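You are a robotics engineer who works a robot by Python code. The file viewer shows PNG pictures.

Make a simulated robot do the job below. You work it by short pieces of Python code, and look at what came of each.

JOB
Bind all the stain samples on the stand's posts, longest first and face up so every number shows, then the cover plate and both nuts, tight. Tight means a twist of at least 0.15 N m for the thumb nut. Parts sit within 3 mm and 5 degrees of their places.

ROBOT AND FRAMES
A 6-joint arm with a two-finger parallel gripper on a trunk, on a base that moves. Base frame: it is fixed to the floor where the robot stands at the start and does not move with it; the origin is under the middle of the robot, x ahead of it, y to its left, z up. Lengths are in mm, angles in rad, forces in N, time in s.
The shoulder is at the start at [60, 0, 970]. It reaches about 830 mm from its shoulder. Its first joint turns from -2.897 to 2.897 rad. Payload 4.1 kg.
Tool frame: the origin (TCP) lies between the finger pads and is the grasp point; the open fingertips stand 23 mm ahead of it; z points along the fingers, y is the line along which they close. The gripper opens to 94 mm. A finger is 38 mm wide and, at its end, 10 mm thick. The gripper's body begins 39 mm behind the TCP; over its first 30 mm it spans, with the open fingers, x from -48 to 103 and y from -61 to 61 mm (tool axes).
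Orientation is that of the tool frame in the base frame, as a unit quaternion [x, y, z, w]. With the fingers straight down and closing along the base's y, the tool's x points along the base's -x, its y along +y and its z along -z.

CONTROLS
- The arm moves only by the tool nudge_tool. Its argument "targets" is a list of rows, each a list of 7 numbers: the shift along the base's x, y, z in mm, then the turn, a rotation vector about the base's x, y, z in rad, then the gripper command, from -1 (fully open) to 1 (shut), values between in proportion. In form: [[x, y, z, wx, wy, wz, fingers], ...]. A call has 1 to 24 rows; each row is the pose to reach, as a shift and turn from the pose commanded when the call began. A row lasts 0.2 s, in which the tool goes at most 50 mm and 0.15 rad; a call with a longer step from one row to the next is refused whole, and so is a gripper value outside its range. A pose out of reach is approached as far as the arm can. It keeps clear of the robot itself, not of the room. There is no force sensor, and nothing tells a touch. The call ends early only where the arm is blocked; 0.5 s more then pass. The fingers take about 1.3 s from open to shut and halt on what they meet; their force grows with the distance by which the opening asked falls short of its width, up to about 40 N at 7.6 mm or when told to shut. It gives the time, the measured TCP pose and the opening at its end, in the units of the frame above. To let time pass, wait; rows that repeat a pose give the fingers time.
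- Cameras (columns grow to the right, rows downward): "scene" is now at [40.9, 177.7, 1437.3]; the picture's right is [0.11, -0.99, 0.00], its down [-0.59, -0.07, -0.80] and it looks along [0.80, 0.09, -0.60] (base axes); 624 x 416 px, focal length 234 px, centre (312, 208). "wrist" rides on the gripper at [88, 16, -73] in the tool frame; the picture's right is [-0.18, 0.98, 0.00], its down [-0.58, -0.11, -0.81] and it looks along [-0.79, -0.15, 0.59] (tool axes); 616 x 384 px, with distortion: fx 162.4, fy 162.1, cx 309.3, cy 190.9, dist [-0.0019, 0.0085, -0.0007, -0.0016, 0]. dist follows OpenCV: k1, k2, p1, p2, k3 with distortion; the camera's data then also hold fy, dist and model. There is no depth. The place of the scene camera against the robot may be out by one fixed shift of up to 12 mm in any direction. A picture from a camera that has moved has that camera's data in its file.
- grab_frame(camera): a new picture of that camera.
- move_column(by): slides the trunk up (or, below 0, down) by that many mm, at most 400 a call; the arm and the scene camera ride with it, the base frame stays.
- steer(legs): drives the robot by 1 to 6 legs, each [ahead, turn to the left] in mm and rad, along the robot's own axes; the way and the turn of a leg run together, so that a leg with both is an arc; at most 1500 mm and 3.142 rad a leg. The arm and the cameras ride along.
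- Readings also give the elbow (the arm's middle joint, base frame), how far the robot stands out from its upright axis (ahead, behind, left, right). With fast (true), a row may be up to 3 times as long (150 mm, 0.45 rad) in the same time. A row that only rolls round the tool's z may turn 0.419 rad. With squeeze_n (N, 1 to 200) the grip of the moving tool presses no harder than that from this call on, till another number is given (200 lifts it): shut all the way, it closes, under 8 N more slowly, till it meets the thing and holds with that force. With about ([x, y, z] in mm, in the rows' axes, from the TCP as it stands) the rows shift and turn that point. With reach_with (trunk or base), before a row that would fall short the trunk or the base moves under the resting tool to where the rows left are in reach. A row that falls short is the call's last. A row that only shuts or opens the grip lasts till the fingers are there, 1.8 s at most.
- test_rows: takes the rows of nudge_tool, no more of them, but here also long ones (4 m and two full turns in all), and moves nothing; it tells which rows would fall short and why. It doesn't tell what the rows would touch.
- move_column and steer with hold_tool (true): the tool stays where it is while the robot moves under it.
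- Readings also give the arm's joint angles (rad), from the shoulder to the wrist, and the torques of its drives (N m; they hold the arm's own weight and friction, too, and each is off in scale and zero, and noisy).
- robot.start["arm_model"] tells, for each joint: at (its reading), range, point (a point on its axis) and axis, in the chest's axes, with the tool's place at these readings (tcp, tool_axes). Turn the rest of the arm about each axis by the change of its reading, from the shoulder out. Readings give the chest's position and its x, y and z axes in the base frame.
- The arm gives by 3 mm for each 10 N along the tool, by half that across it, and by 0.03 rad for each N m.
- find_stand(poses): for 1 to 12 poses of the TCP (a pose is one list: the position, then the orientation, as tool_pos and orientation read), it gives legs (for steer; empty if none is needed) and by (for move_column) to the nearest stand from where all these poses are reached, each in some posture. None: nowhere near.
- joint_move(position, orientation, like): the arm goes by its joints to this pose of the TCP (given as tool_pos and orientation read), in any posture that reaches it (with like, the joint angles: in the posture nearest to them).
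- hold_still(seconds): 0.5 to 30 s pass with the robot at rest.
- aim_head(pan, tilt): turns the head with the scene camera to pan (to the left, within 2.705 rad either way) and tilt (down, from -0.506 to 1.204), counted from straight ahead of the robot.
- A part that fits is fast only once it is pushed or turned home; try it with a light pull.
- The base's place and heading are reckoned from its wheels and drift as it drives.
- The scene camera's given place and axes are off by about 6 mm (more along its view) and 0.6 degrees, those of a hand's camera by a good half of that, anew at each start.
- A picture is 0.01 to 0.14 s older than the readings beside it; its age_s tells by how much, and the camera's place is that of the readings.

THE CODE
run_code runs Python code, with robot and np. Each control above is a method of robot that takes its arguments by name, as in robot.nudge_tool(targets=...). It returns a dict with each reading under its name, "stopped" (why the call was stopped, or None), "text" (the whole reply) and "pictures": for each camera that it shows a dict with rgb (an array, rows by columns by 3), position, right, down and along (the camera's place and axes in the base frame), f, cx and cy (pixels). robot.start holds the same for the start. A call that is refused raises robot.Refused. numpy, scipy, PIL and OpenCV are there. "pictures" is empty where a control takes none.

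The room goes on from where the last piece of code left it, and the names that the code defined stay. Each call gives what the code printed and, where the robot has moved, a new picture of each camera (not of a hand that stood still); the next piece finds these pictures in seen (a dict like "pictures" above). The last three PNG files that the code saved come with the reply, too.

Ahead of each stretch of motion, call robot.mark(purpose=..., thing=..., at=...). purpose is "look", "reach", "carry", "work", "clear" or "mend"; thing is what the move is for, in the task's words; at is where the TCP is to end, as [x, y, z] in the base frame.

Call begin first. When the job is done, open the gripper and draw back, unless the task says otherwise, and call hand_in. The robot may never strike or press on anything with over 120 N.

Request:
begin()

```text
The code runs in /workdir/runs/start0.
clock: 0.0
tool_pos: [411.2, 30.6, 1119.1]
orientation: [0.0, 1.0, 0.0, 0.0]
gripper_width: 94.1
joint angles: [-0.089, -0.07, 0.0, 1.712, 0.0, 1.497, 0.089]
joint torques: [-1.16, -10.49, -0.15, -4.84, -0.01, 0.01, 0.03]
elbow: [75.3, -0.7, 1285.0]
trunk travel left (down, up): [-400.0, 190.0]
robot x, y, heading: [0.8, -1.2, 0.001]
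stands out: [460.0, 255.0, 286.0, 268.0]
chest position: [-0.6, -0.5, 970.3]
chest axes: [[1.0, 0.0, 0.0], [0.0, 1.0, -0.0001], [0.0, 0.0001, 1.0]]
head pan, tilt: [0.11, 0.637]
at 0 s; pictures: scene, wrist
```

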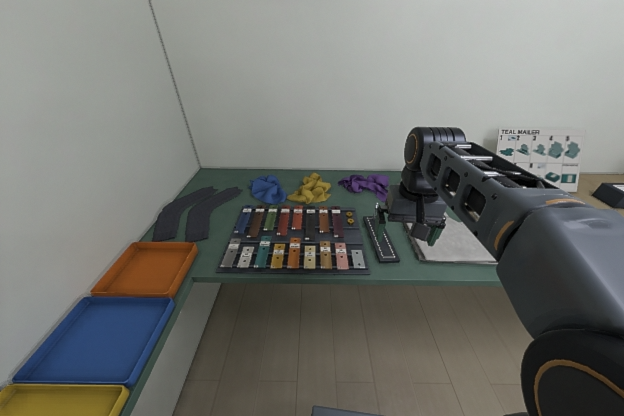

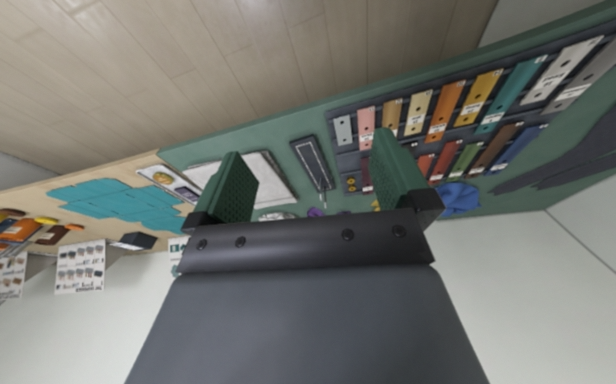

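```python
import cv2, json
from PIL import Image
s=robot.start
print({k:v for k,v in s.items() if k not in('pictures',)})
for c,p in s['pictures'].items():
    print(c,{k:(v if k!='rgb' else v.shape) for k,v in p.items()})
def crop(p,x0,y0,x1,y1,z,name):
    im=p['rgb'] if isinstance(p,dict) else p
    im=im[y0:y1,x0:x1]
    im=cv2.resize(im,None,fx=z,fy=z,interpolation=cv2.INTER_CUBIC)
    Image.fromarray(im).save(name)
crop(s['pictures']['scene'],205,185,425,290,6,'a.png')
crop(s['pictures']['wrist'],270,20,616,230,4,'b.png')
```

```text
{'stopped': None, 'text': 'clock: 0.0\ntool_pos: [411.2, 30.6, 1119.1]\norientation: [0.0, 1.0, 0.0, 0.0]\ngripper_width: 94.1\njoint angles: [-0.089, -0.07, 0.0, 1.712, 0.0, 1.497, 0.089]\njoint torques: [-1.16, -10.49, -0.15, -4.84, -0.01, 0.01, 0.03]\nelbow: [75.3, -0.7, 1285.0]\ntrunk travel left (down, up): [-400.0, 190.0]\nrobot x, y, heading: [0.8, -1.2, 0.001]\nstands out: [460.0, 255.0, 286.0, 268.0]\nchest position: [-0.6, -0.5, 970.3]\nchest axes: [[1.0, 0.0, 0.0], [0.0, 1.0, -0.0001], [0.0, 0.0001, 1.0]]\nhead pan, tilt: [0.11, 0.637]', 'clock': 0.0, 'tool_pos': [411.2, 30.6, 1119.1], 'orientation': [0.0, 1.0, 0.0, 0.0], 'gripper_width': 94.1, 'joint angles': [-0.089, -0.07, 0.0, 1.712, 0.0, 1.497, 0.089], 'joint torques': [-1.16, -10.49, -0.15, -4.84, -0.01, 0.01, 0.03], 'elbow': [75.3, -0.7, 1285.0], 'trunk travel left (down, up)': [-400.0, 190.0], 'robot x, y, heading': [0.8, -1.2, 0.001], 'stands out': [460.0, 255.0, 286.0, 268.0], 'chest position': [-0.6, -0.5, 970.3], 'chest axes': [[1.0, 0.0, 0.0], [0.0, 1.0, -0.0001], [0.0, 0.0001, 1.0]], 'head pan, tilt': [0.11, 0.637], 'arm_model': {'at': [-0.08901, -0.06894, 0.0, 1.71269, 0.0, 1.49784, 0.08901], 'range': [[-2.86234, 2.86234], [-1.46608, 2.05949], [0.0, 0.0], [0.03491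, 2.56563], [-2.86234, 2.86234], [-2.00713, 2.00713], [-3.00197, 3.00197]], 'point': [[60.0, -0.1, -160.8], [60.0, -0.1, 0.1], [53.6, -0.6, 93.5], [74.6, 1.2, 314.0], [184.3, 11.0, 342.3], [411.8, 31.3, 325.5], [411.8, 31.3, 255.5]], 'axis': [[0.0, 0.0001, -1.0], [-0.0889, 0.996, 0.0001], [0.0, 0.0, 0.0], [-0.0889, 0.996, 0.0001], [0.9934, 0.0887, -0.073], [-0.0889, 0.996, 0.0], [0.0, 0.0, -1.0]], 'slides': [False, False, False, False, False, False, False], 'tcp': [411.8, 31.3, 148.5], 'tool_axes': [[-1.0, 0.0, 0.0], [0.0, 1.0, 0.0], [0.0, 0.0, -1.0]]}}
scene {'position': array([  40.9,  177.7, 1437.3]), 'right': array([ 1.099e-01, -9.939e-01,  1.000e-04]), 'down': array([-0.5915, -0.0654, -0.8036]), 'along': array([ 0.7988,  0.0882, -0.5952]), 'f': 233.9, 'cx': 312.0, 'cy': 208.0, 'age_s': 0.077, 'rgb': (416, 624, 3)}
wrist {'position': array([ 324.9,   46.9, 1190.4]), 'right': array([1.847e-01, 9.828e-01, 9.000e-04]), 'down': array([ 0.5815, -0.1101,  0.8061]), 'along': array([ 0.7923, -0.1484, -0.5918]), 'f': 162.4, 'cx': 309.3, 'cy': 190.9, 'fy': 162.1, 'dist': array([-0.0019,  0.0085, -0.0007, -0.0016,  0.    ]), 'model': 'radial', 'age_s': 0.083, 'rgb': (384, 616, 3)}
at 0 s; pictures: a.png, b.png
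```

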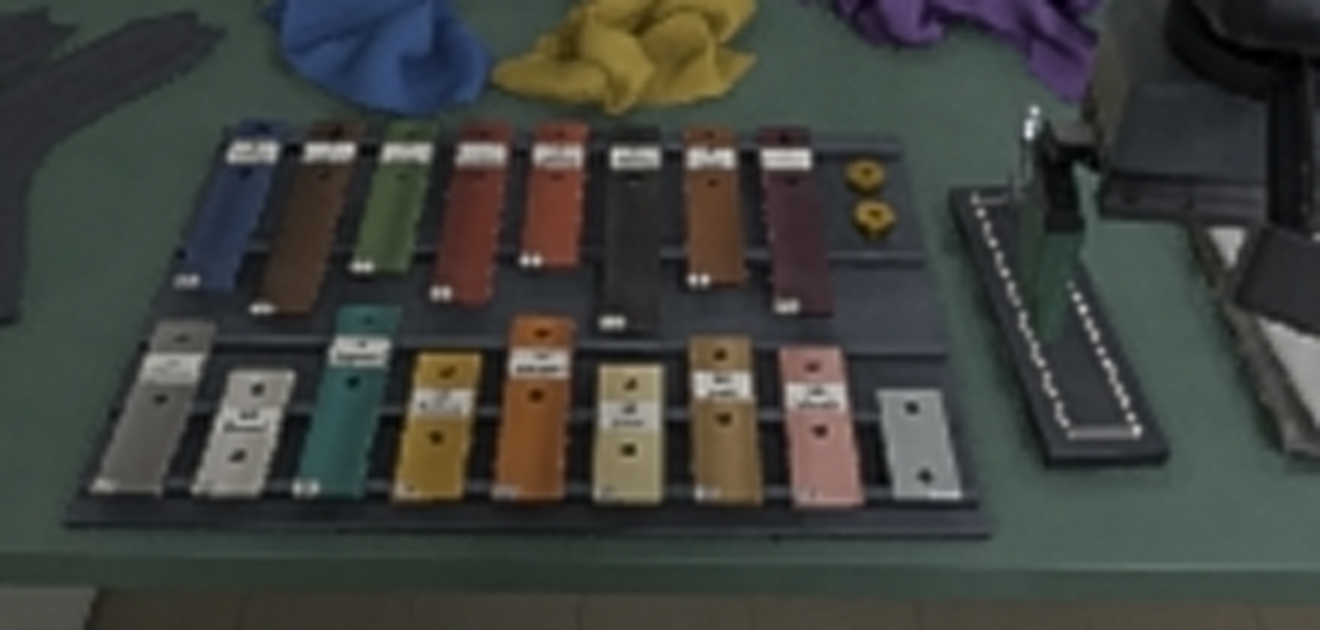

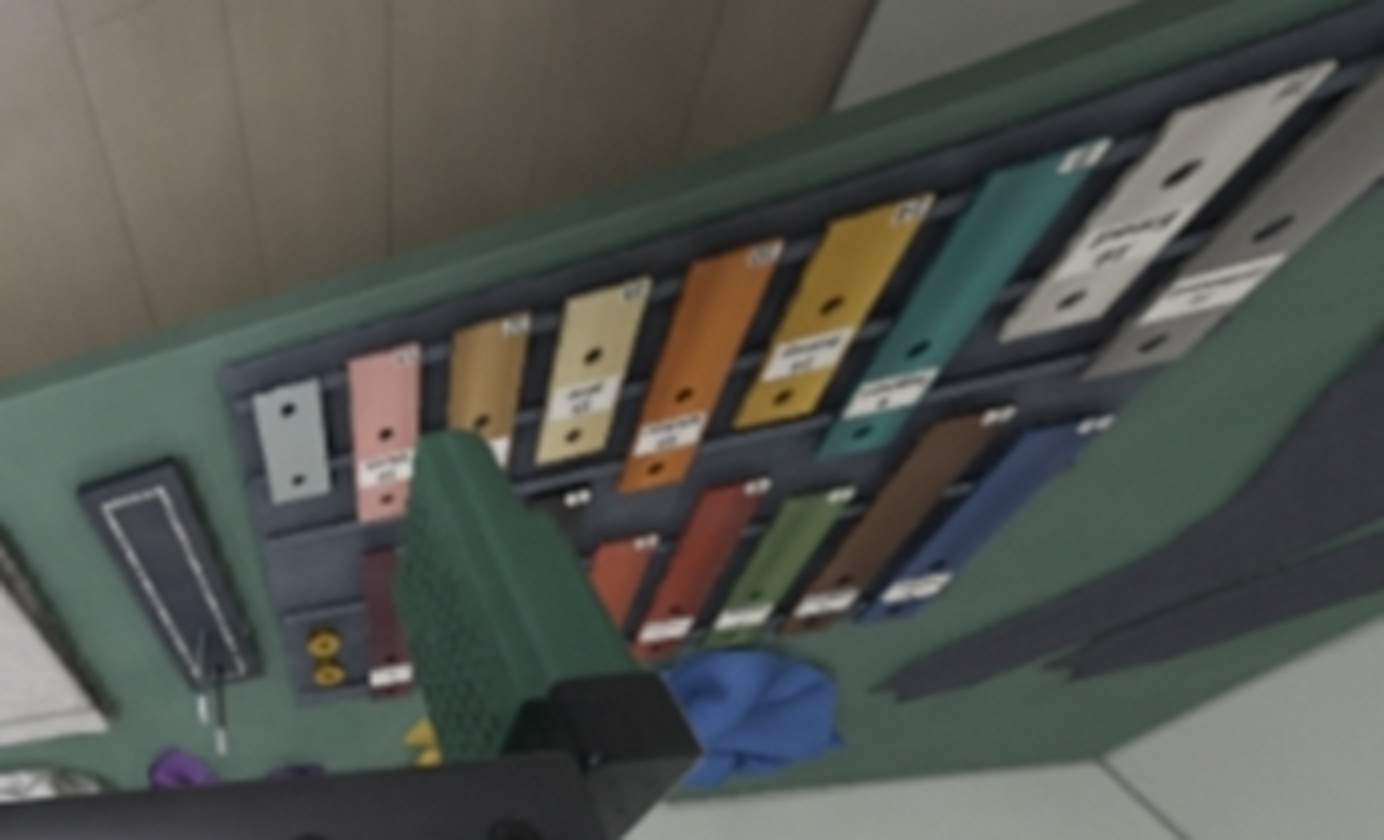

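```python
from scipy.spatial.transform import Rotation as Rot
np.set_printoptions(precision=2,suppress=True,linewidth=150)
def ray(p,u,v):
    if 'dist' in p and p.get('dist') is not None:
        K=np.array([[p['f'],0,p['cx']],[0,p['fy'],p['cy']],[0,0,1]])
        xy=cv2.undistortPoints(np.array([[[u,v]]],float),K,np.array(p['dist'],float))[0,0]
    else:
        xy=np.array([(u-p['cx'])/p['f'],(v-p['cy'])/p['f']])
    d=p['right']*xy[0]+p['down']*xy[1]+p['along']
    return np.array(p['position'],float),d/np.linalg.norm(d)
def onz(p,u,v,z):
    o,d=ray(p,u,v); return o+d*(z-o[2])/d[2]
def proj(p,X):
    X=np.atleast_2d(np.array(X,float))-p['position']
    c=np.stack([X@p['right'],X@p['down'],X@p['along']],1)
    x=c[:,0]/c[:,2];y=c[:,1]/c[:,2]
    if p.get('dist') is not None:
        k1,k2,p1,p2,k3=p['dist'];r2=x*x+y*y;g=1+k1*r2+k2*r2**2+k3*r2**3
        x,y=x*g+2*p1*x*y+p2*(r2+2*x*x),y*g+p1*(r2+2*y*y)+2*p2*x*y
        return np.stack([x*p['f']+p['cx'],y*p['fy']+p['cy']],1)
    return np.stack([x*p['f']+p['cx'],y*p['f']+p['cy']],1)
def tri(obs):
    A=np.zeros((3,3));b=np.zeros(3)
    for p,u,v in obs:
        o,d=ray(p,u,v);M=np.eye(3)-np.outer(d,d);A+=M;b+=M@o
    X=np.linalg.solve(A,b)
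    return X,[float(np.linalg.norm(np.cross(X-ray(p,u,v)[0],ray(p,u,v)[1]))) for p,u,v in obs]
S0=s['pictures']['scene'];W0=s['pictures']['wrist']
def sc(x,y): return (205+(x+.5)/6-.5,185+(y+.5)/6-.5)
def wc(x,y): return (270+(x+.5)/4-.5,20+(y+.5)/4-.5)
for n,a,b in [('cover hole far',(912,407),(298,480)),('cover hole near',(926,476),(288,409)),('nut near',(873,214),(322,643)),('nut far',(865,174),(327,675)),('teal',(352,382),(918,349)),('white',(237,456),(1180,174)),('gray',(160,399),(1272,227)),('stand',(1166,453),(80,490)),('stand2',(1044,456),(172,457)),('rack',(990,530),(222,365))]:
    print(n,tri([(S0,*sc(*a)),(W0,*wc(*b))]))
fr=[robot.grab_frame(camera='scene') for i in range(3)]
print(fr[0].keys())
print([np.abs(f['pictures']['scene']['rgb'].astype(float)-S0['rgb']).mean() for f in fr], [f['clock'] for f in fr if 'clock' in f])
```

```text
cover hole far (array([585.92,  87.69, 855.66]), [4.286694516158425, 4.286694516158643])
cover hole near (array([533.41,  82.8 , 861.55]), [4.145881593383725, 4.1458815933837565])
nut near (array([773.04, 105.71, 836.81]), [5.185317649418815, 5.185317649418606])
nut far (array([820.07, 110.52, 835.4 ]), [3.99638576100409, 3.9963857610042073])
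teal (array([568.48, 400.41, 855.44]), [5.413591388882403, 5.413591388882502])
white (array([508.84, 445.62, 856.34]), [5.432997489512719, 5.432997489512533])
gray (array([541.32, 500.91, 857.54]), [6.247961723286533, 6.247961723286553])
stand (array([544.45, -36.06, 884.89]), [3.1866350494191997, 3.1866350494192464])
stand2 (array([551.39,  18.23, 862.95]), [6.555513941158856, 6.555513941158916])
rack (array([502.9 ,  51.3 , 860.96]), [4.932212602556417, 4.932212602556458])
dict_keys(['stopped', 'text', 'taken', 'pictures'])
[np.float64(0.8012371075772519), np.float64(0.8014066095496384), np.float64(0.8001777202498357)] []
at 0 s; pictures: none, as the robot has not moved
```

```python
for n,uv in [('inner corner',(193,279)),('side edge near',(127,412)),('front edge right',(495,281)),('rack NL',sc(68,520)),('rack NR',sc(990,530)),('rack FL',sc(228,125)),('rack FR',sc(900,138)),('stand NL',sc(1044,456)),('stand NR',sc(1166,453)),('stand FL',sc(950,190)),('base front',(345,408))]:
    print(n,onz(S0,*uv,850),onz(S0,*uv,0),onz(S0,*uv,300))
q=[0,1,0,0]
poses=[[760,530,880]+q,[760,100,880]+q,[540,530,880]+q,[540,80,880]+q,[720,20,880]+q,[790,30,1000]+q,[830,100,870]+q,[540,280,880]+q,[760,530,960]+q]
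print(robot.find_stand(poses=poses))
crop(S0,0,150,624,416,2,'a.png')
crop(S0,355,190,455,275,10,'b.png')
crop(W0,280,125,370,220,10,'c.png')
```

```text
inner corner [435.15 579.42 850.  ] [1005.75 1160.83    0.  ] [804.36 955.62 300.  ]
side edge near [129.7  548.01 850.  ] [ 258.23 1083.97    0.  ] [212.87 894.81 300.  ]
front edge right [ 527.01 -315.11  850.  ] [ 1230.56 -1028.35     0.  ] [ 982.25 -776.62  300.  ]
rack NL [470.02 523.77 850.  ] [1091.09 1024.64   -0.  ] [871.89 847.86 300.  ]
rack NR [515.85  52.35 850.  ] [1203.26 -129.08    0.  ] [960.64 -65.04 300.  ]
rack FL [814.86 562.21 850.  ] [1935.02 1118.71    0.  ] [1539.67  922.3   300.  ]
rack FR [851.86  86.08 850.  ] [2025.55  -46.53    0.  ] [1611.31    0.27  300.  ]
stand NL [568.61  19.16 850.  ] [1332.36 -210.29    0.  ] [1062.8  -129.31  300.  ]
stand NR [577.99 -46.64 850.  ] [1355.33 -371.32    0.  ] [1080.98 -256.73  300.  ]
stand FL [796.18  54.81 850.  ] [1889.29 -123.04    0.  ] [1503.49  -60.27  300.  ]
base front [182.21 128.26 850.  ] [386.72  56.71   0.  ] [314.54  81.96 300.  ]
{'stopped': None, 'text': 'legs: [[0.0, 0.464], [503.1, 0.0], [0.0, -0.464]]\nby: -200.0', 'legs': [[0.0, 0.464], [503.1, 0.0], [0.0, -0.464]], 'by': -200.0, 'pictures': {}}
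at 0 s; pictures: scene, wrist, a.png, b.png, c.png
```

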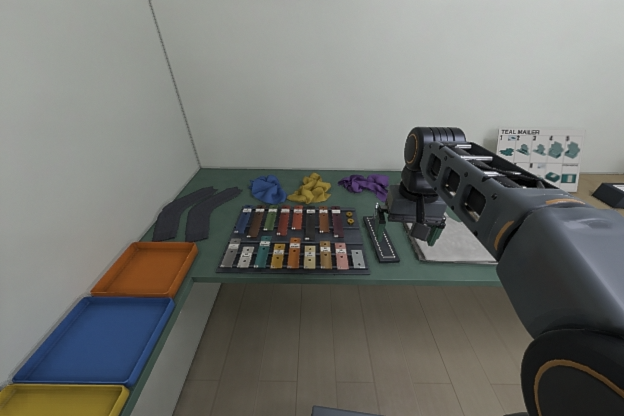

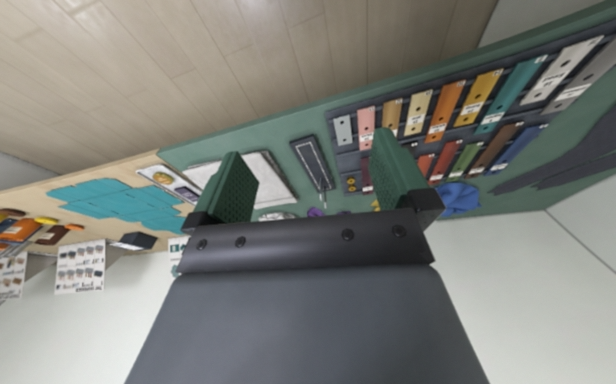

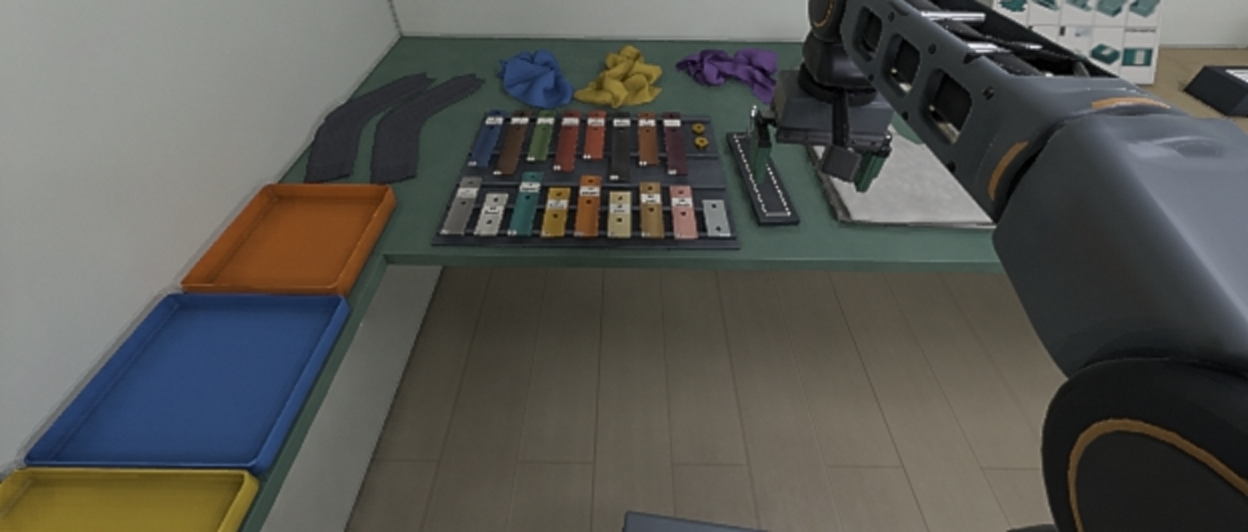

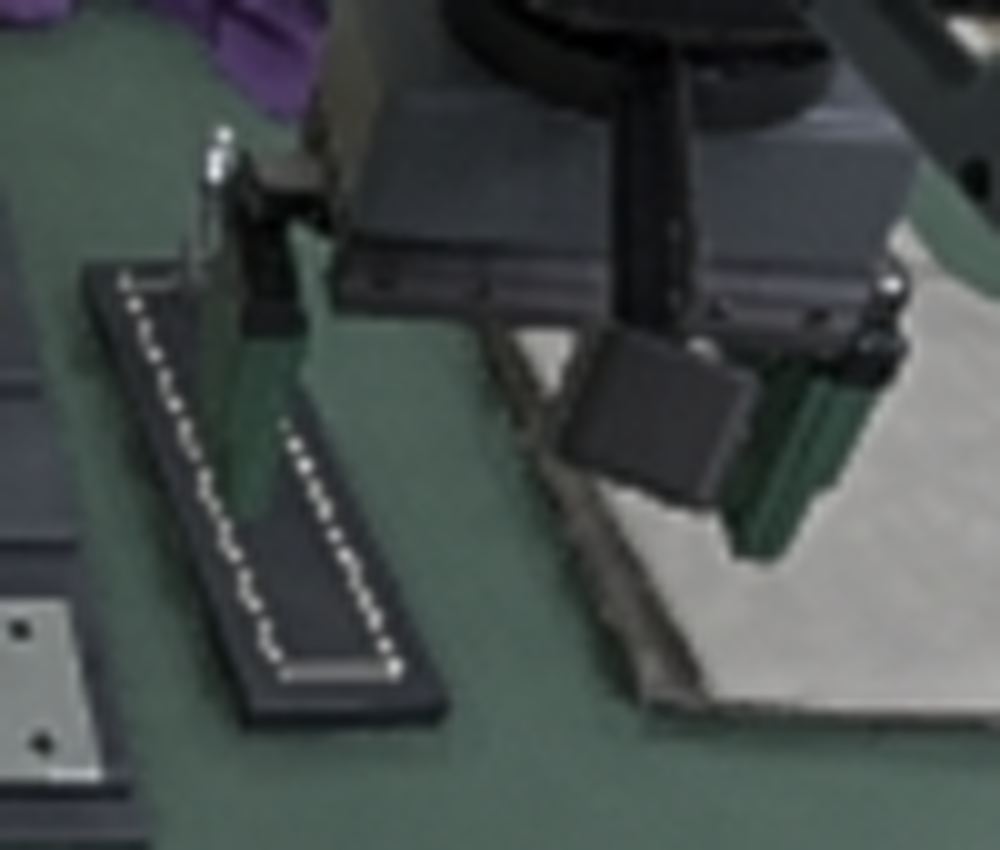

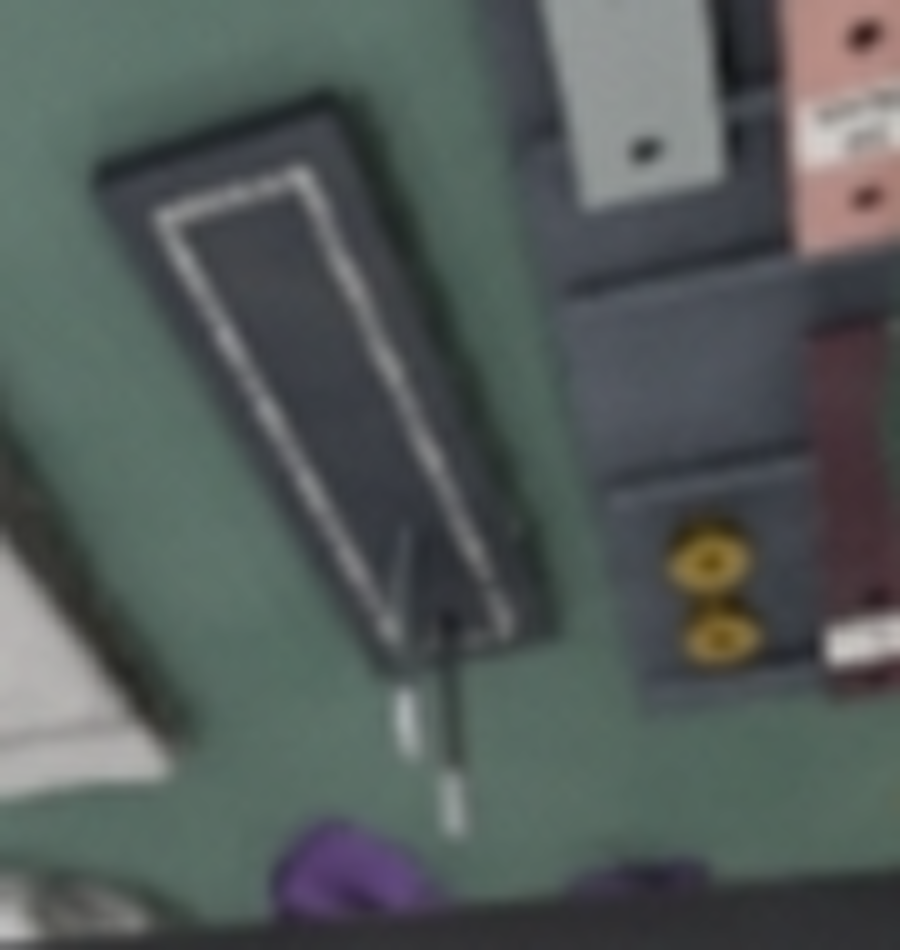

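```python
LOG=[]
def rd(r): 
    print({k:r.get(k) for k in ('stopped','clock','tool_pos','orientation','gripper_width','joint angles','joint torques')})
robot.mark(purpose='reach',thing='stain samples',at=[643,200,1119])
r=robot.steer(legs=[[0,0.52],[272,0],[0,-0.42]])
print(r['text'])
```

```text
clock: 4.9
tool_pos: [640.2, 199.1, 1119.2]
orientation: [-0.043, 0.999, 0.0, -0.001]
gripper_width: 94.1
joint angles: [-0.089, -0.068, 0.0, 1.712, 0.0, 1.497, 0.089]
joint torques: [-0.66, -10.56, -0.13, -4.58, -0.03, -0.01, -0.03]
elbow: [307.3, 139.8, 1284.4]
trunk travel left (down, up): [-400.0, 190.0]
robot x, y, heading: [231.2, 131.1, 0.086]
stands out: [460.0, 255.0, 286.0, 268.0]
chest position: [233.1, 132.7, 969.2]
chest axes: [[0.9964, 0.0847, 0.0], [-0.0847, 0.9964, 0.0], [0.0, 0.0, 1.0]]
head pan, tilt: [0.11, 0.637]
at 5 s; pictures: scene, wrist
```

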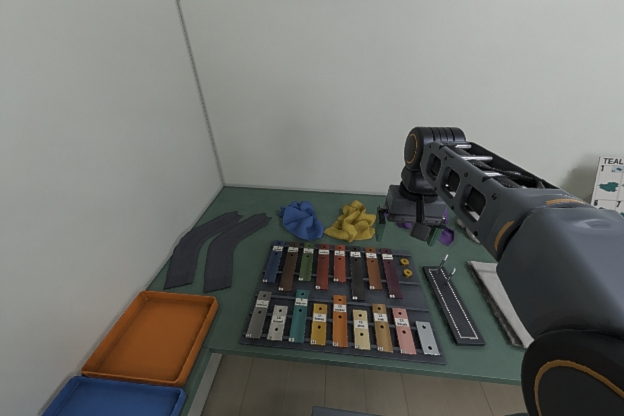

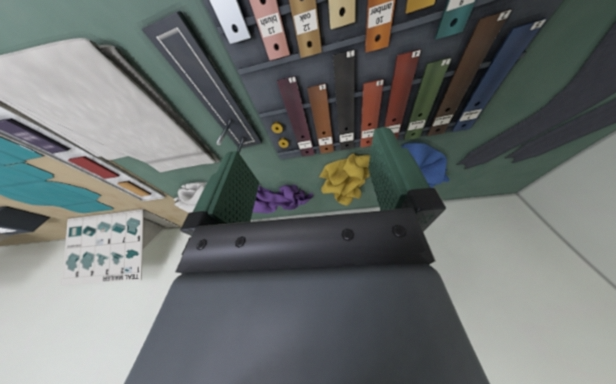

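```python
def snap(cam,n=4):
    ps=[robot.grab_frame(camera=cam)['pictures'][cam] for i in range(n)]
    p=dict(ps[-1]); p['f32']=np.mean([q['rgb'].astype(np.float32) for q in ps],0); p['rgb']=np.clip(p['f32']+.5,0,255).astype(np.uint8)
    return p
S1=snap('scene',8);W1=snap('wrist',8)
def ortho(p,z,x0,x1,y0,y1,res=0.5,name=None,gain=1.0,grid=None):
    # picture: up = +x, left = +y
    xs=np.arange(x1,x0,-res);ys=np.arange(y1,y0,-res)
    X,Y=np.meshgrid(xs,ys,indexing='ij')
    uv=proj(p,np.stack([X.ravel(),Y.ravel(),np.full(X.size,z)],1)).astype(np.float32)
    im=cv2.remap(p.get('f32',p['rgb'].astype(np.float32)),uv[:,0].reshape(X.shape),uv[:,1].reshape(X.shape),cv2.INTER_CUBIC)
    im=np.clip(im*gain,0,255).astype(np.uint8)
    if grid:
        im=im.copy()
        for x in np.arange(np.ceil(x0/grid)*grid,x1,grid):
            r_=int(round((x1-x)/res));cv2.line(im,(0,r_),(12,r_),(255,255,0),1);cv2.putText(im,'%d'%x,(14,r_+4),0,0.4,(255,255,0),1)
        for y in np.arange(np.ceil(y0/grid)*grid,y1,grid):
            c_=int(round((y1-y)/res));cv2.line(im,(c_,0),(c_,12),(255,255,0),1);cv2.putText(im,'%d'%y,(c_-12,24),0,0.4,(255,255,0),1)
    if name: Image.fromarray(im).save(name)
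    return im
ortho(S1,860,450,900,-80,600,0.5,'a.png',1.5,50)
ortho(W1,860,450,900,-80,600,0.5,'b.png',1.5,50)
crop(S1,230,230,500,370,5,'c.png')
```

```text
at 5 s; pictures: a.png, b.png, c.png
```

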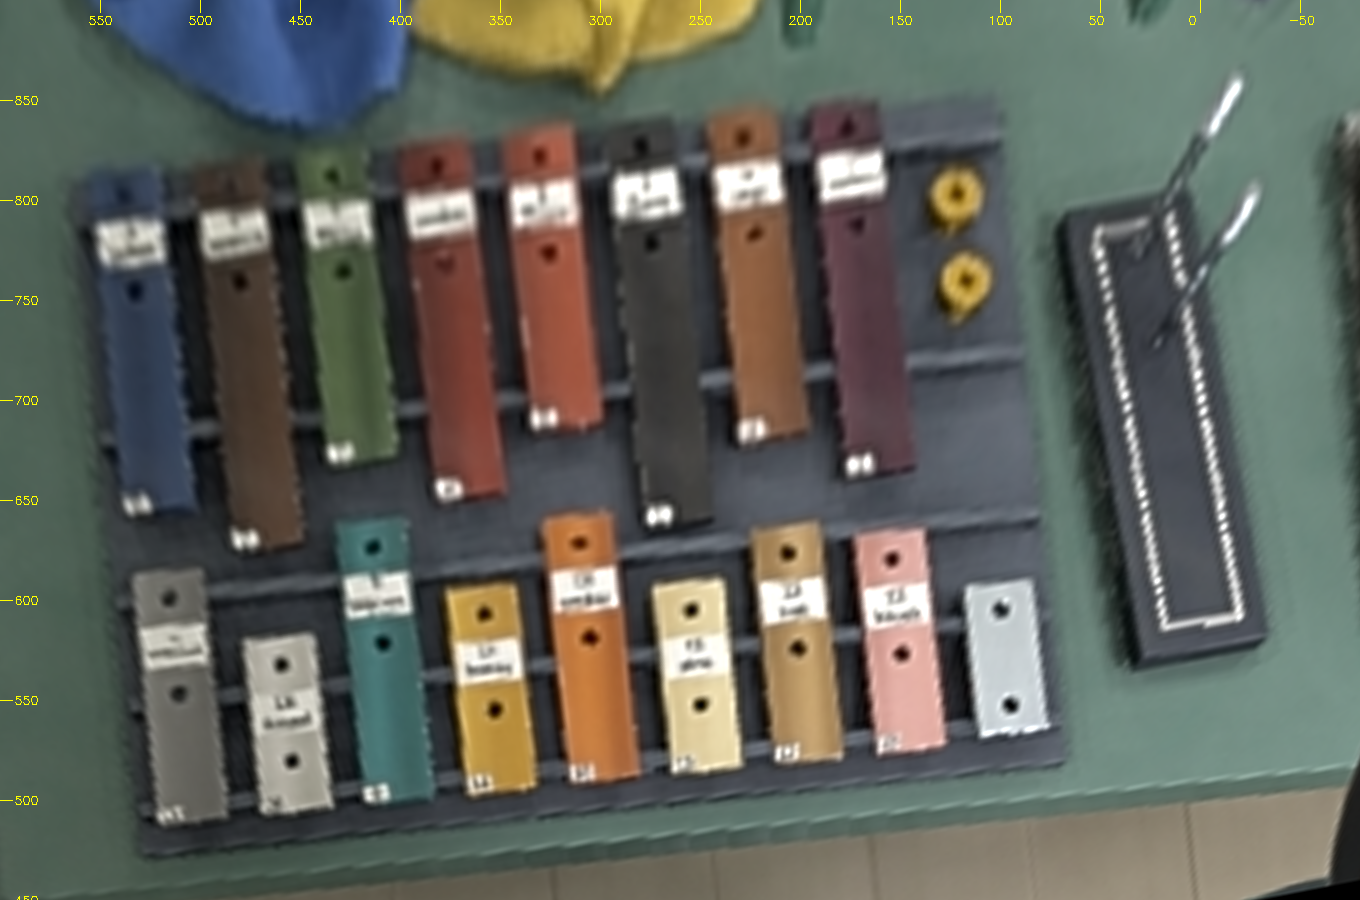

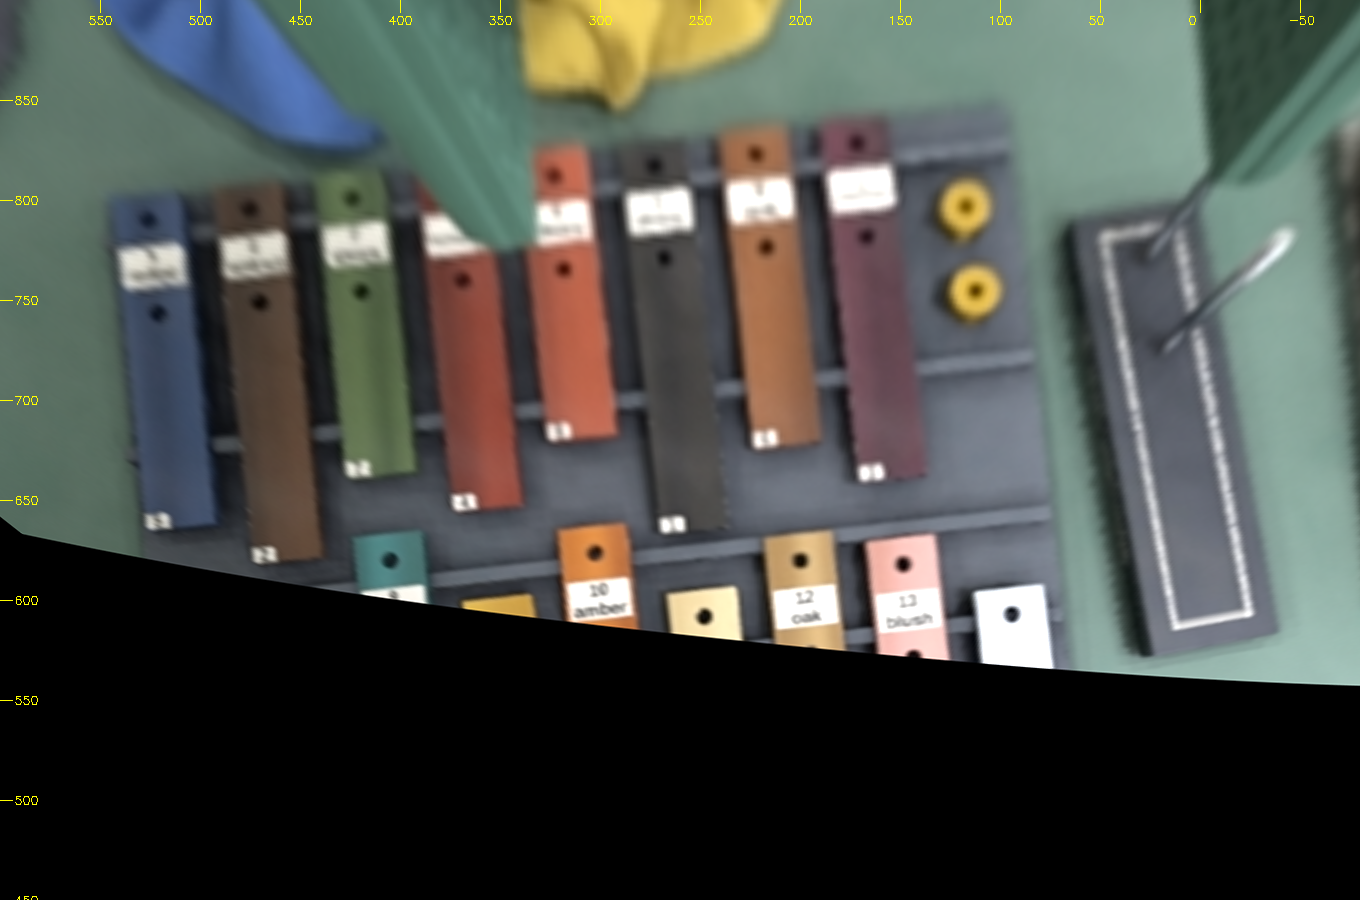

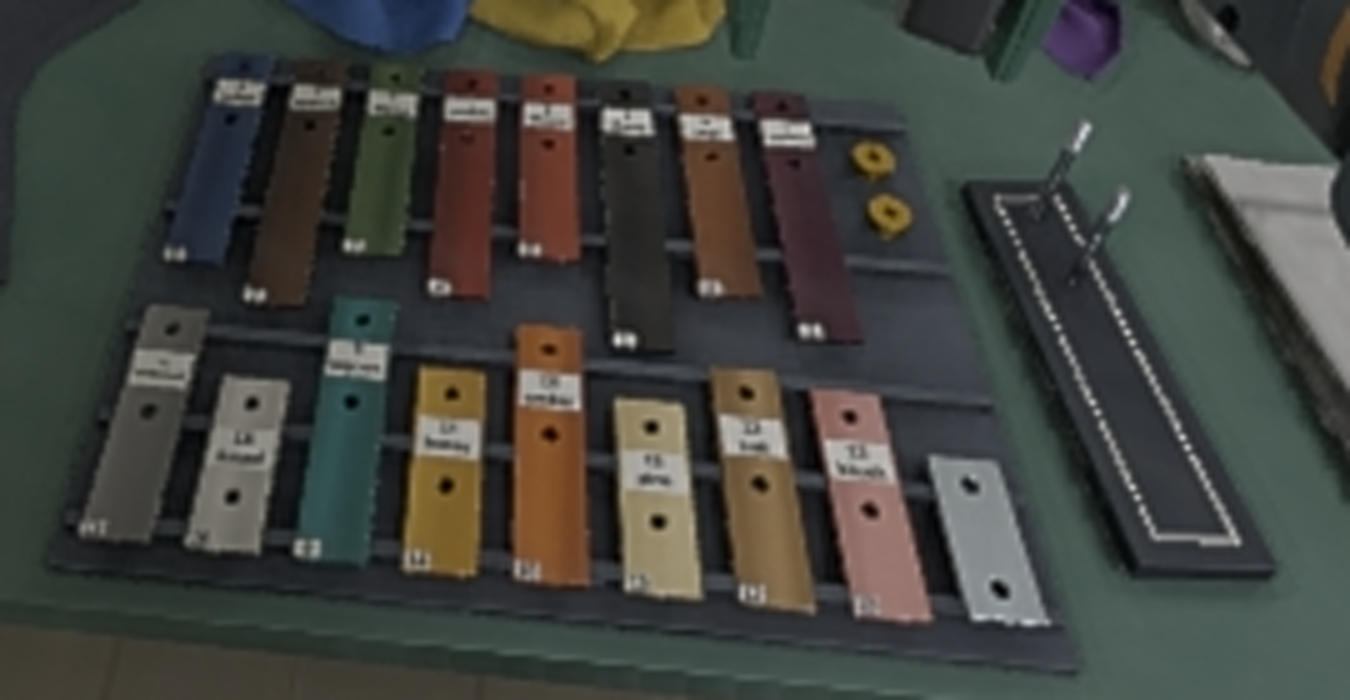

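```python
def Rtool(yaw,pitch=0.0):
    return Rot.from_euler('z',yaw)*Rot.from_euler('y',pitch)*Rot.from_quat([0,1,0,0])
CMD={'p':np.array([640.2,199.1,1119.2]),'R':Rtool(0.0855),'w':94.0}
LAST={'r':r}
def gw(w): return float(np.clip(1-2*w/94.0,-1,1))
def yaw_of(R):
    x=R.apply([-1,0,0]); return np.arctan2(x[1],x[0])
def send(poses,**kw):
    # poses: list of (p,R,w)
    rows=[list(map(float,np.array(p)-CMD['p']))+list(map(float,(R*CMD['R'].inv()).as_rotvec()))+[gw(w)] for p,R,w in poses]
    r=robot.nudge_tool(targets=rows,**kw)
    CMD['p']=np.array(poses[-1][0],float);CMD['R']=poses[-1][1];CMD['w']=poses[-1][2]
    LAST['r']=r
    Rm=Rot.from_quat(r['orientation'])
    LOG.append(dict(cmd=CMD['p'].copy(),R=CMD['R'],r={k:v for k,v in r.items() if k!='pictures'}))
    print('t',r['clock'],'stopped',r['stopped'],'pos',r['tool_pos'],'err',np.array(r['tool_pos'])-CMD['p'],'rot err(mrad)',1000*(Rm*CMD['R'].inv()).as_rotvec(),'w',r['gripper_width'],'tq',r['joint torques'])
    if r['stopped']: print(r['text'])
    return r
def path(pts,R1=None,w=None,vmax=42,acc=14,rad=25,v0=0,v1=0,start=None,R0=None,wspan=(0,1),w0=None,rspan=(0,1)):
    """rows along a polyline with rounded corners, easing in and out"""
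    P=[CMD['p'].copy() if start is None else np.array(start,float)]+[np.array(p,float) for p in pts]
    R0=CMD['R'] if R0 is None else R0; R1=R0 if R1 is None else R1
    w0=CMD['w'] if w0 is None else w0; w=w0 if w is None else w
    D=[P[0]]
    rads=rad if isinstance(rad,(list,tuple)) else [rad]*len(P)
    for i in range(1,len(P)-1):
        a=P[i-1]-P[i];b=P[i+1]-P[i];la=np.linalg.norm(a);lb=np.linalg.norm(b)
        ra=min(rads[i-1],la*(0.95 if i==1 else .5));rb=min(rads[i-1],lb*(0.95 if i==len(P)-2 else .5))
        A=P[i]+a/la*ra;B=P[i]+b/lb*rb
        for t in np.linspace(0,1,12): D.append((1-t)**2*A+2*t*(1-t)*P[i]+t*t*B)
    D.append(P[-1]);D=np.array(D)
    sl=np.r_[0,np.cumsum(np.linalg.norm(np.diff(D,axis=0),axis=1))];L=sl[-1]
    rv=(R1*R0.inv()).as_rotvec()
    n=1
    while True:
        k=np.arange(n)
        v=np.minimum(vmax,np.minimum(v0+acc*(k+1),v1+acc*(n-k))).astype(float)
        if v.sum()>=L and np.linalg.norm(rv)*v.max()/v.sum()/(rspan[1]-rspan[0])<=0.14: break
        n+=1
    f=np.cumsum(v)/v.sum()
    out=[]
    for fi in f:
        p=np.array([np.interp(fi*L,sl,D[:,j]) for j in range(3)])
        fr=np.clip((fi-rspan[0])/(rspan[1]-rspan[0]),0,1)
        fw=np.clip((fi-wspan[0])/(wspan[1]-wspan[0]),0,1)
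        out.append((p,Rot.from_rotvec(rv*fr)*R0,w0+(w-w0)*fw))
    return out
VIEWS={}
def look(name,n=4):
    p=snap('wrist',n); p['r']={k:v for k,v in LAST['r'].items() if k!='pictures'}; p['cmd']=CMD['p'].copy(); p['Rcmd']=CMD['R']; VIEWS[name]=p; return p
W1['r']={k:v for k,v in r.items() if k!='pictures'};W1['cmd']=CMD['p'].copy();W1['Rcmd']=CMD['R'];VIEWS['W1']=W1
robot.mark(purpose='reach',thing='longest stain sample (1, black)',at=[705,260,985])
send(path([[705,260,985]],Rtool(0.095),42))
W2=look('W2',8);S2=snap('scene')
ortho(W2,860,560,900,-80,600,0.5,'a.png',1.3,50)
crop(W2,150,0,500,230,4,'b.png')
crop(S2,300,170,480,330,6,'c.png')
```

```text
t 6.5 stopped None pos [706.5, 260.4, 984.4] err [ 1.5  0.4 -0.6] rot err(mrad) [-3.9  -2.19 -4.97] w 41.3 tq [-1.11, -15.99, -0.15, -4.82, 0.04, -0.02, 0.04]
at 6 s; pictures: scene, wrist, a.png, b.png, c.png
```

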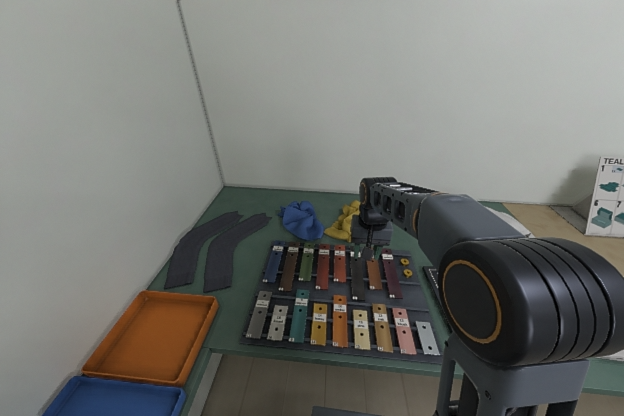

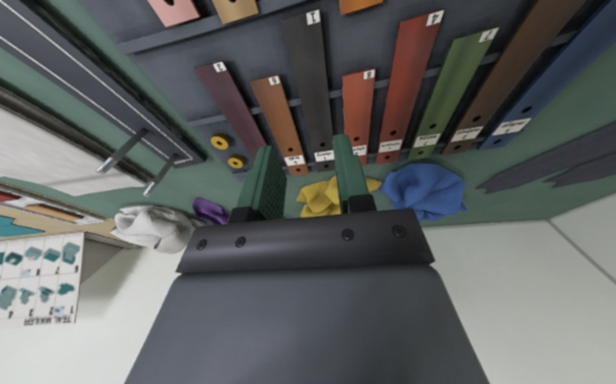

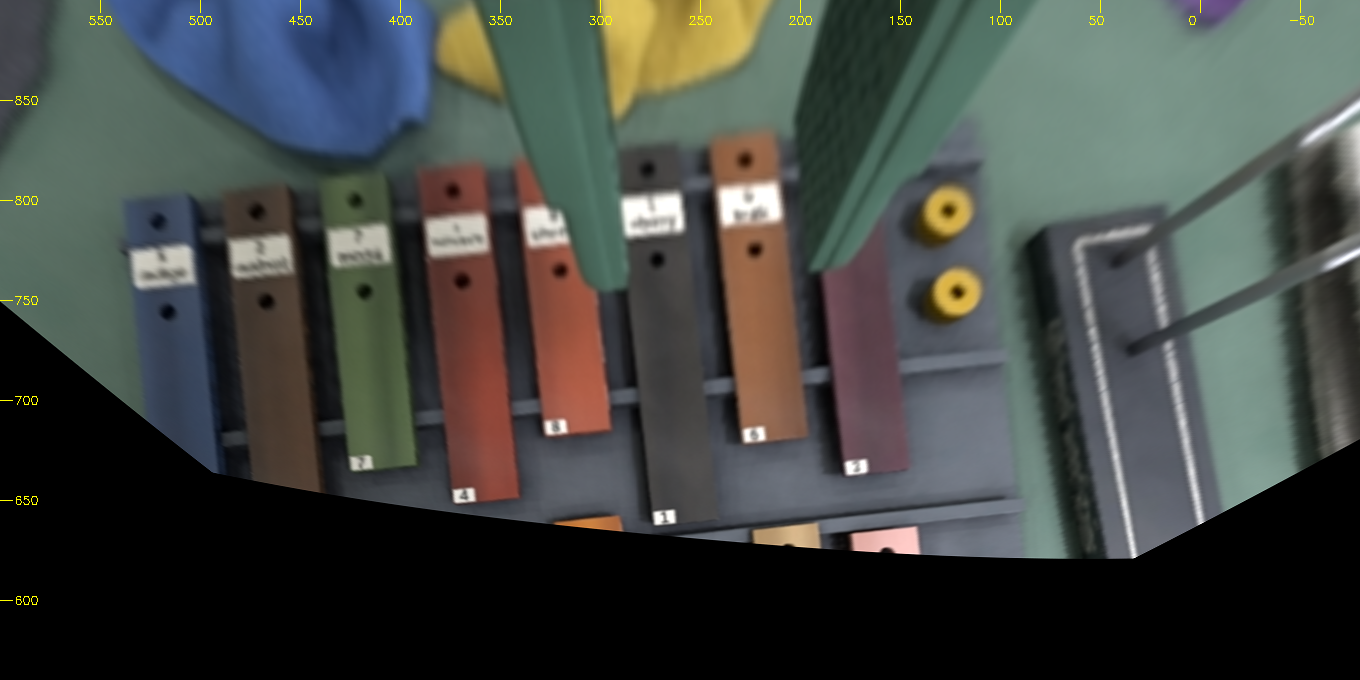

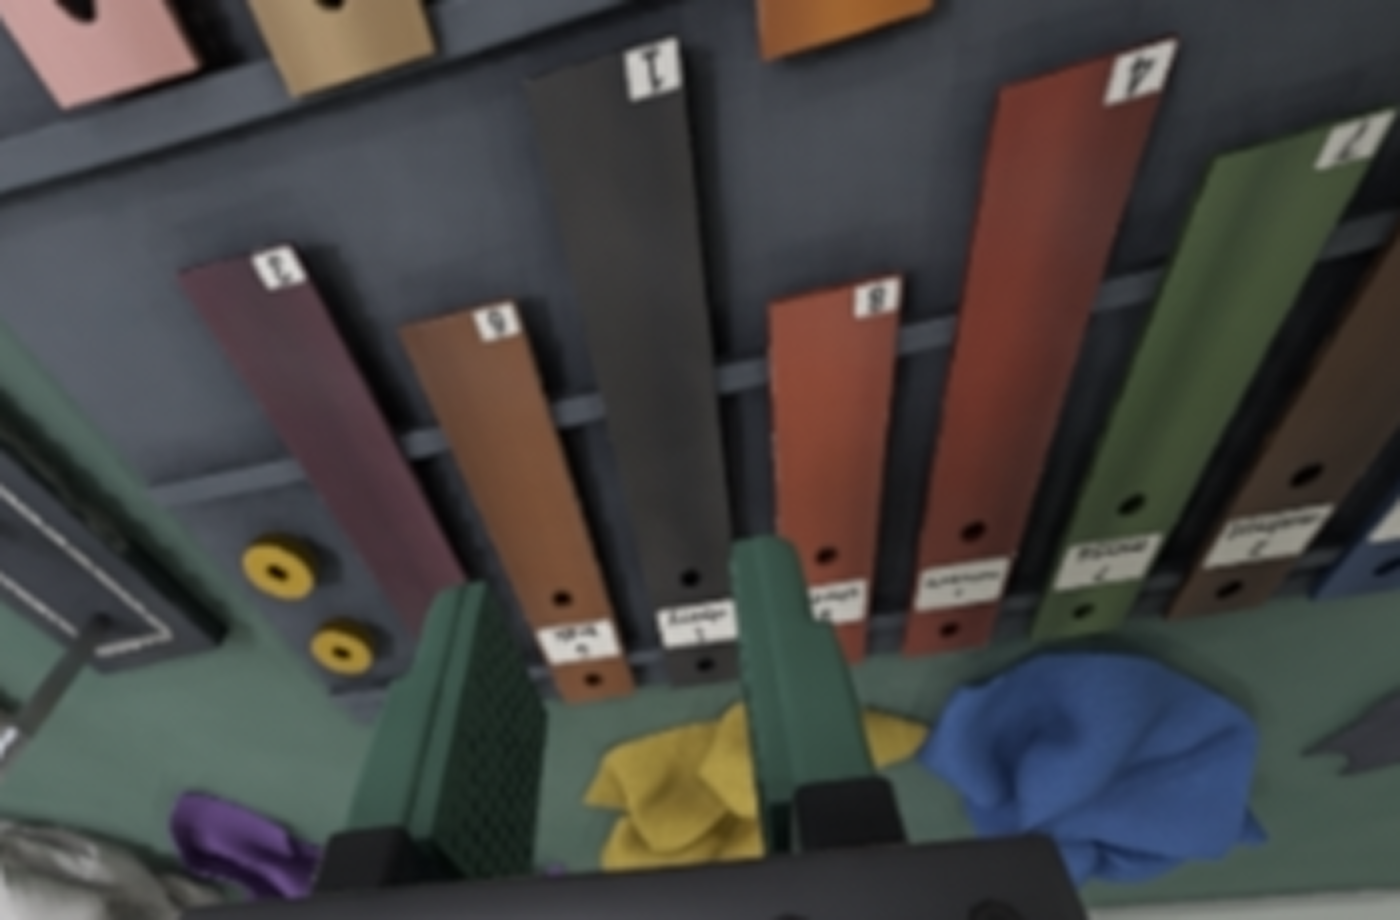

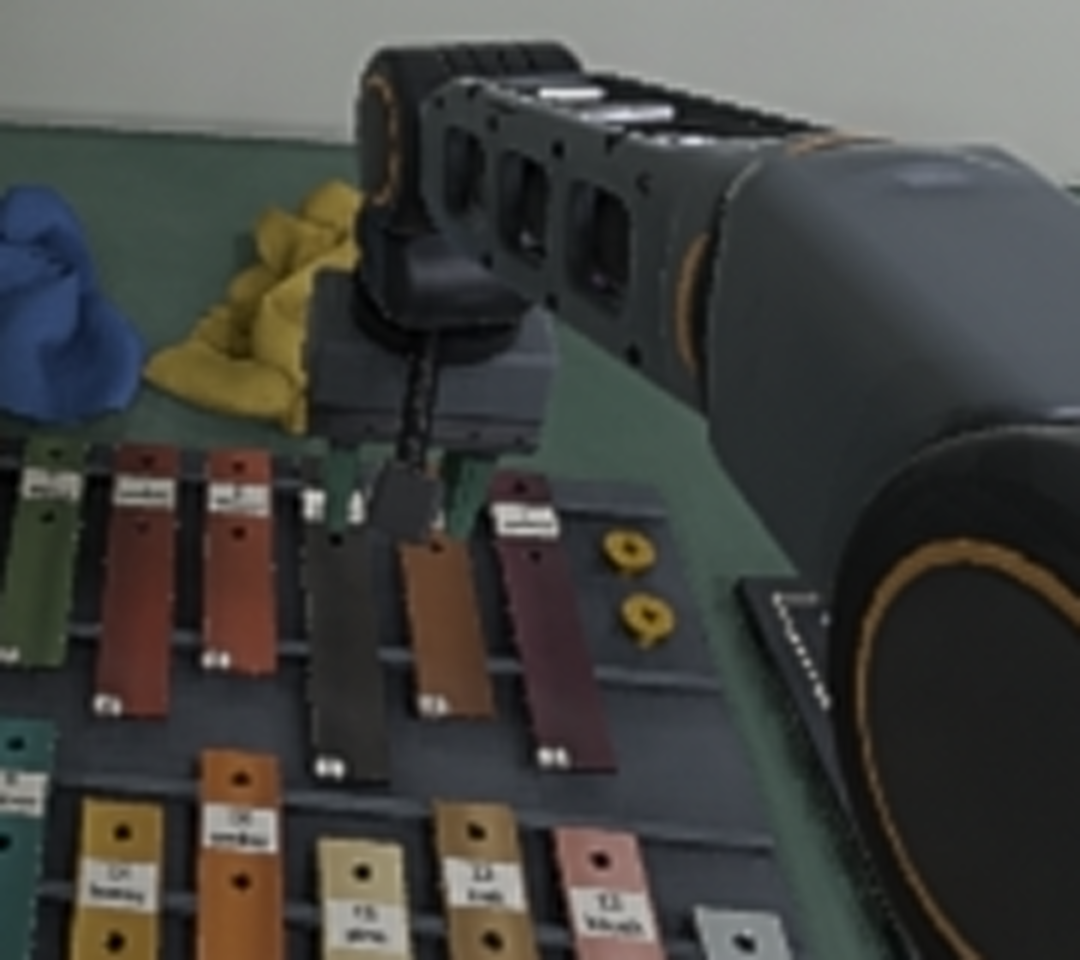

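```python
def patch(p,C,half=10,res=0.25,ex=(1,0,0),ey=(0,1,0),halfy=None):
    a=np.arange(-half,half+1e-6,res);b=a if halfy is None else np.arange(-halfy,halfy+1e-6,res)
    A,B=np.meshgrid(a,b,indexing='ij')
    X=np.array(C,float)+A.reshape(-1,1)*np.array(ex,float)+B.reshape(-1,1)*np.array(ey,float)
    uv=proj(p,X).astype(np.float32)
    im=cv2.remap(p['f32'] if 'f32' in p else p['rgb'].astype(np.float32),uv[:,0].reshape(A.shape),uv[:,1].reshape(A.shape),cv2.INTER_CUBIC)
    return im,A,B
def hole(p,C,r_in=6.0,r_out=8.0,it=6,ex=(1,0,0),ey=(0,1,0)):
    C=np.array(C,float)
    for i in range(it):
        im,A,B=patch(p,C,ex=ex,ey=ey);I=im.sum(2);Rr=np.hypot(A,B)
        ring=(Rr>r_in)&(Rr<r_out)
        bg=np.median(I[ring]); mn=I[Rr<r_in].min()
        d=np.clip((bg-I)/(bg-mn+1e-6),0,1); wgt=np.clip((d-0.25)/0.5,0,1)*(Rr<(r_in+(2 if i<2 else 0)))
        C=C+np.array(ex)*(wgt*A).sum()/wgt.sum()+np.array(ey)*(wgt*B).sum()/wgt.sum()
    return C,proj(p,C)[0],2*np.sqrt(wgt.sum()*0.0625/np.pi)
def o2w(c,r_,x1=900,y1=600,res=.5): return [x1-r_*res,y1-c*res]
h1={'5f':(148,218),'5n':(158,314),'2f':(250,208),'2n':(260,302),'7f':(352,198),'7n':(361,291),'4n':(463,280),'8n':(564,269),'1f':(654,165),'1n':(664,258),'6f':(756,153),'6n':(766,246),'nutf':(965,206),'nutn':(975,291),'3f':(857,143),'3n':(866,237),'8f':(554,176),'9f':(390,560),'10f':(595,553),'12f':(800,560),'13f':(903,564),'15f':(704,616),'cf':(1012,614)}
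h2={'5f':(158,221),'5n':(168,312),'2f':(257,210),'2n':(266,301),'7f':(355,200),'7n':(364,291),'4n':(462,281),'8n':(560,270),'1f':(647,169),'1n':(657,259),'6f':(745,160),'6n':(755,249),'nutf':(948,210),'nutn':(957,291),'4f':(453,190)}
OBS={}
for vn,hh in(('W1',h1),('W2',h2)):
    for k,c in hh.items():
        C,uv,dia=hole(VIEWS[vn],o2w(*c)+[860]); OBS[(vn,k)]=uv
        if vn=='W2' and ('W1',k) in OBS:
            X,e=tri([(W1,*OBS[('W1',k)]),(W2,*uv)]); print(k,X,np.round(e,2),round(dia,1))
def Rcam(p): return np.stack([p['right'],p['down'],p['along']],1)
for vn in VIEWS:
    p=VIEWS[vn];Rm=Rot.from_quat(p['r']['orientation'])
    print(Rm.inv().apply(p['position']-p['r']['tool_pos']),(Rm.inv().as_matrix()@Rcam(p)).T.round(4).tolist())
print(Rot.from_quat([0,1,0,0]).inv().apply(W0['position']-s['tool_pos']),(Rot.from_quat([0,1,0,0]).inv().as_matrix()@Rcam(W0)).T.round(4).tolist())
crop(W2,215,115,395,225,8,'a.png');crop(W1,170,115,460,235,5,'b.png');crop(W2,70,100,250,210,8,'c.png')
```

```text
5f [801.76 540.67 844.9 ] [0.72 0.72] 7.2
5n [754.23 537.66 842.94] [0.8 0.8] 7.1
2f [806.16 486.3  846.3 ] [0.61 0.61] 7.1
2n [758.62 482.26 845.02] [0.78 0.78] 7.2
7f [807.03 428.78 852.03] [0.38 0.38] 6.6
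7n [760.21 424.84 851.05] [0.48 0.48] 6.9
4n [762.29 371.05 856.43] [0.04 0.04] 7.3
8n [774.15 323.16 847.15] [0.44 0.44] 6.6
1f [829.57 276.62 845.19] [0.7 0.7] 6.8
1n [783.32 271.71 842.41] [0.57 0.57] 6.8
6f [839.44 223.54 840.67] [0.52 0.52] 6.8
6n [791.07 217.83 839.52] [0.55 0.55] 6.5
nutf [811.95 111.97 840.56] [0.44 0.44] 6.6
nutn [767.54 106.62 840.02] [0.46 0.46] 6.4
[ 87.24  15.45 -71.92] [[-0.1858, 0.9827, -0.0002], [-0.5804, -0.1099, -0.8069], [-0.7928, -0.1498, 0.5907]]
[ 88.64  15.15 -72.82] [[-0.184, 0.9829, -0.0006], [-0.5819, -0.1094, -0.8059], [-0.7922, -0.148, 0.5921]]
[ 86.3  16.3 -71.3] [[-0.1847, 0.9828, -0.0009], [-0.5815, -0.1101, -0.8061], [-0.7923, -0.1484, 0.5918]]
at 6 s; pictures: a.png, b.png, c.png
```

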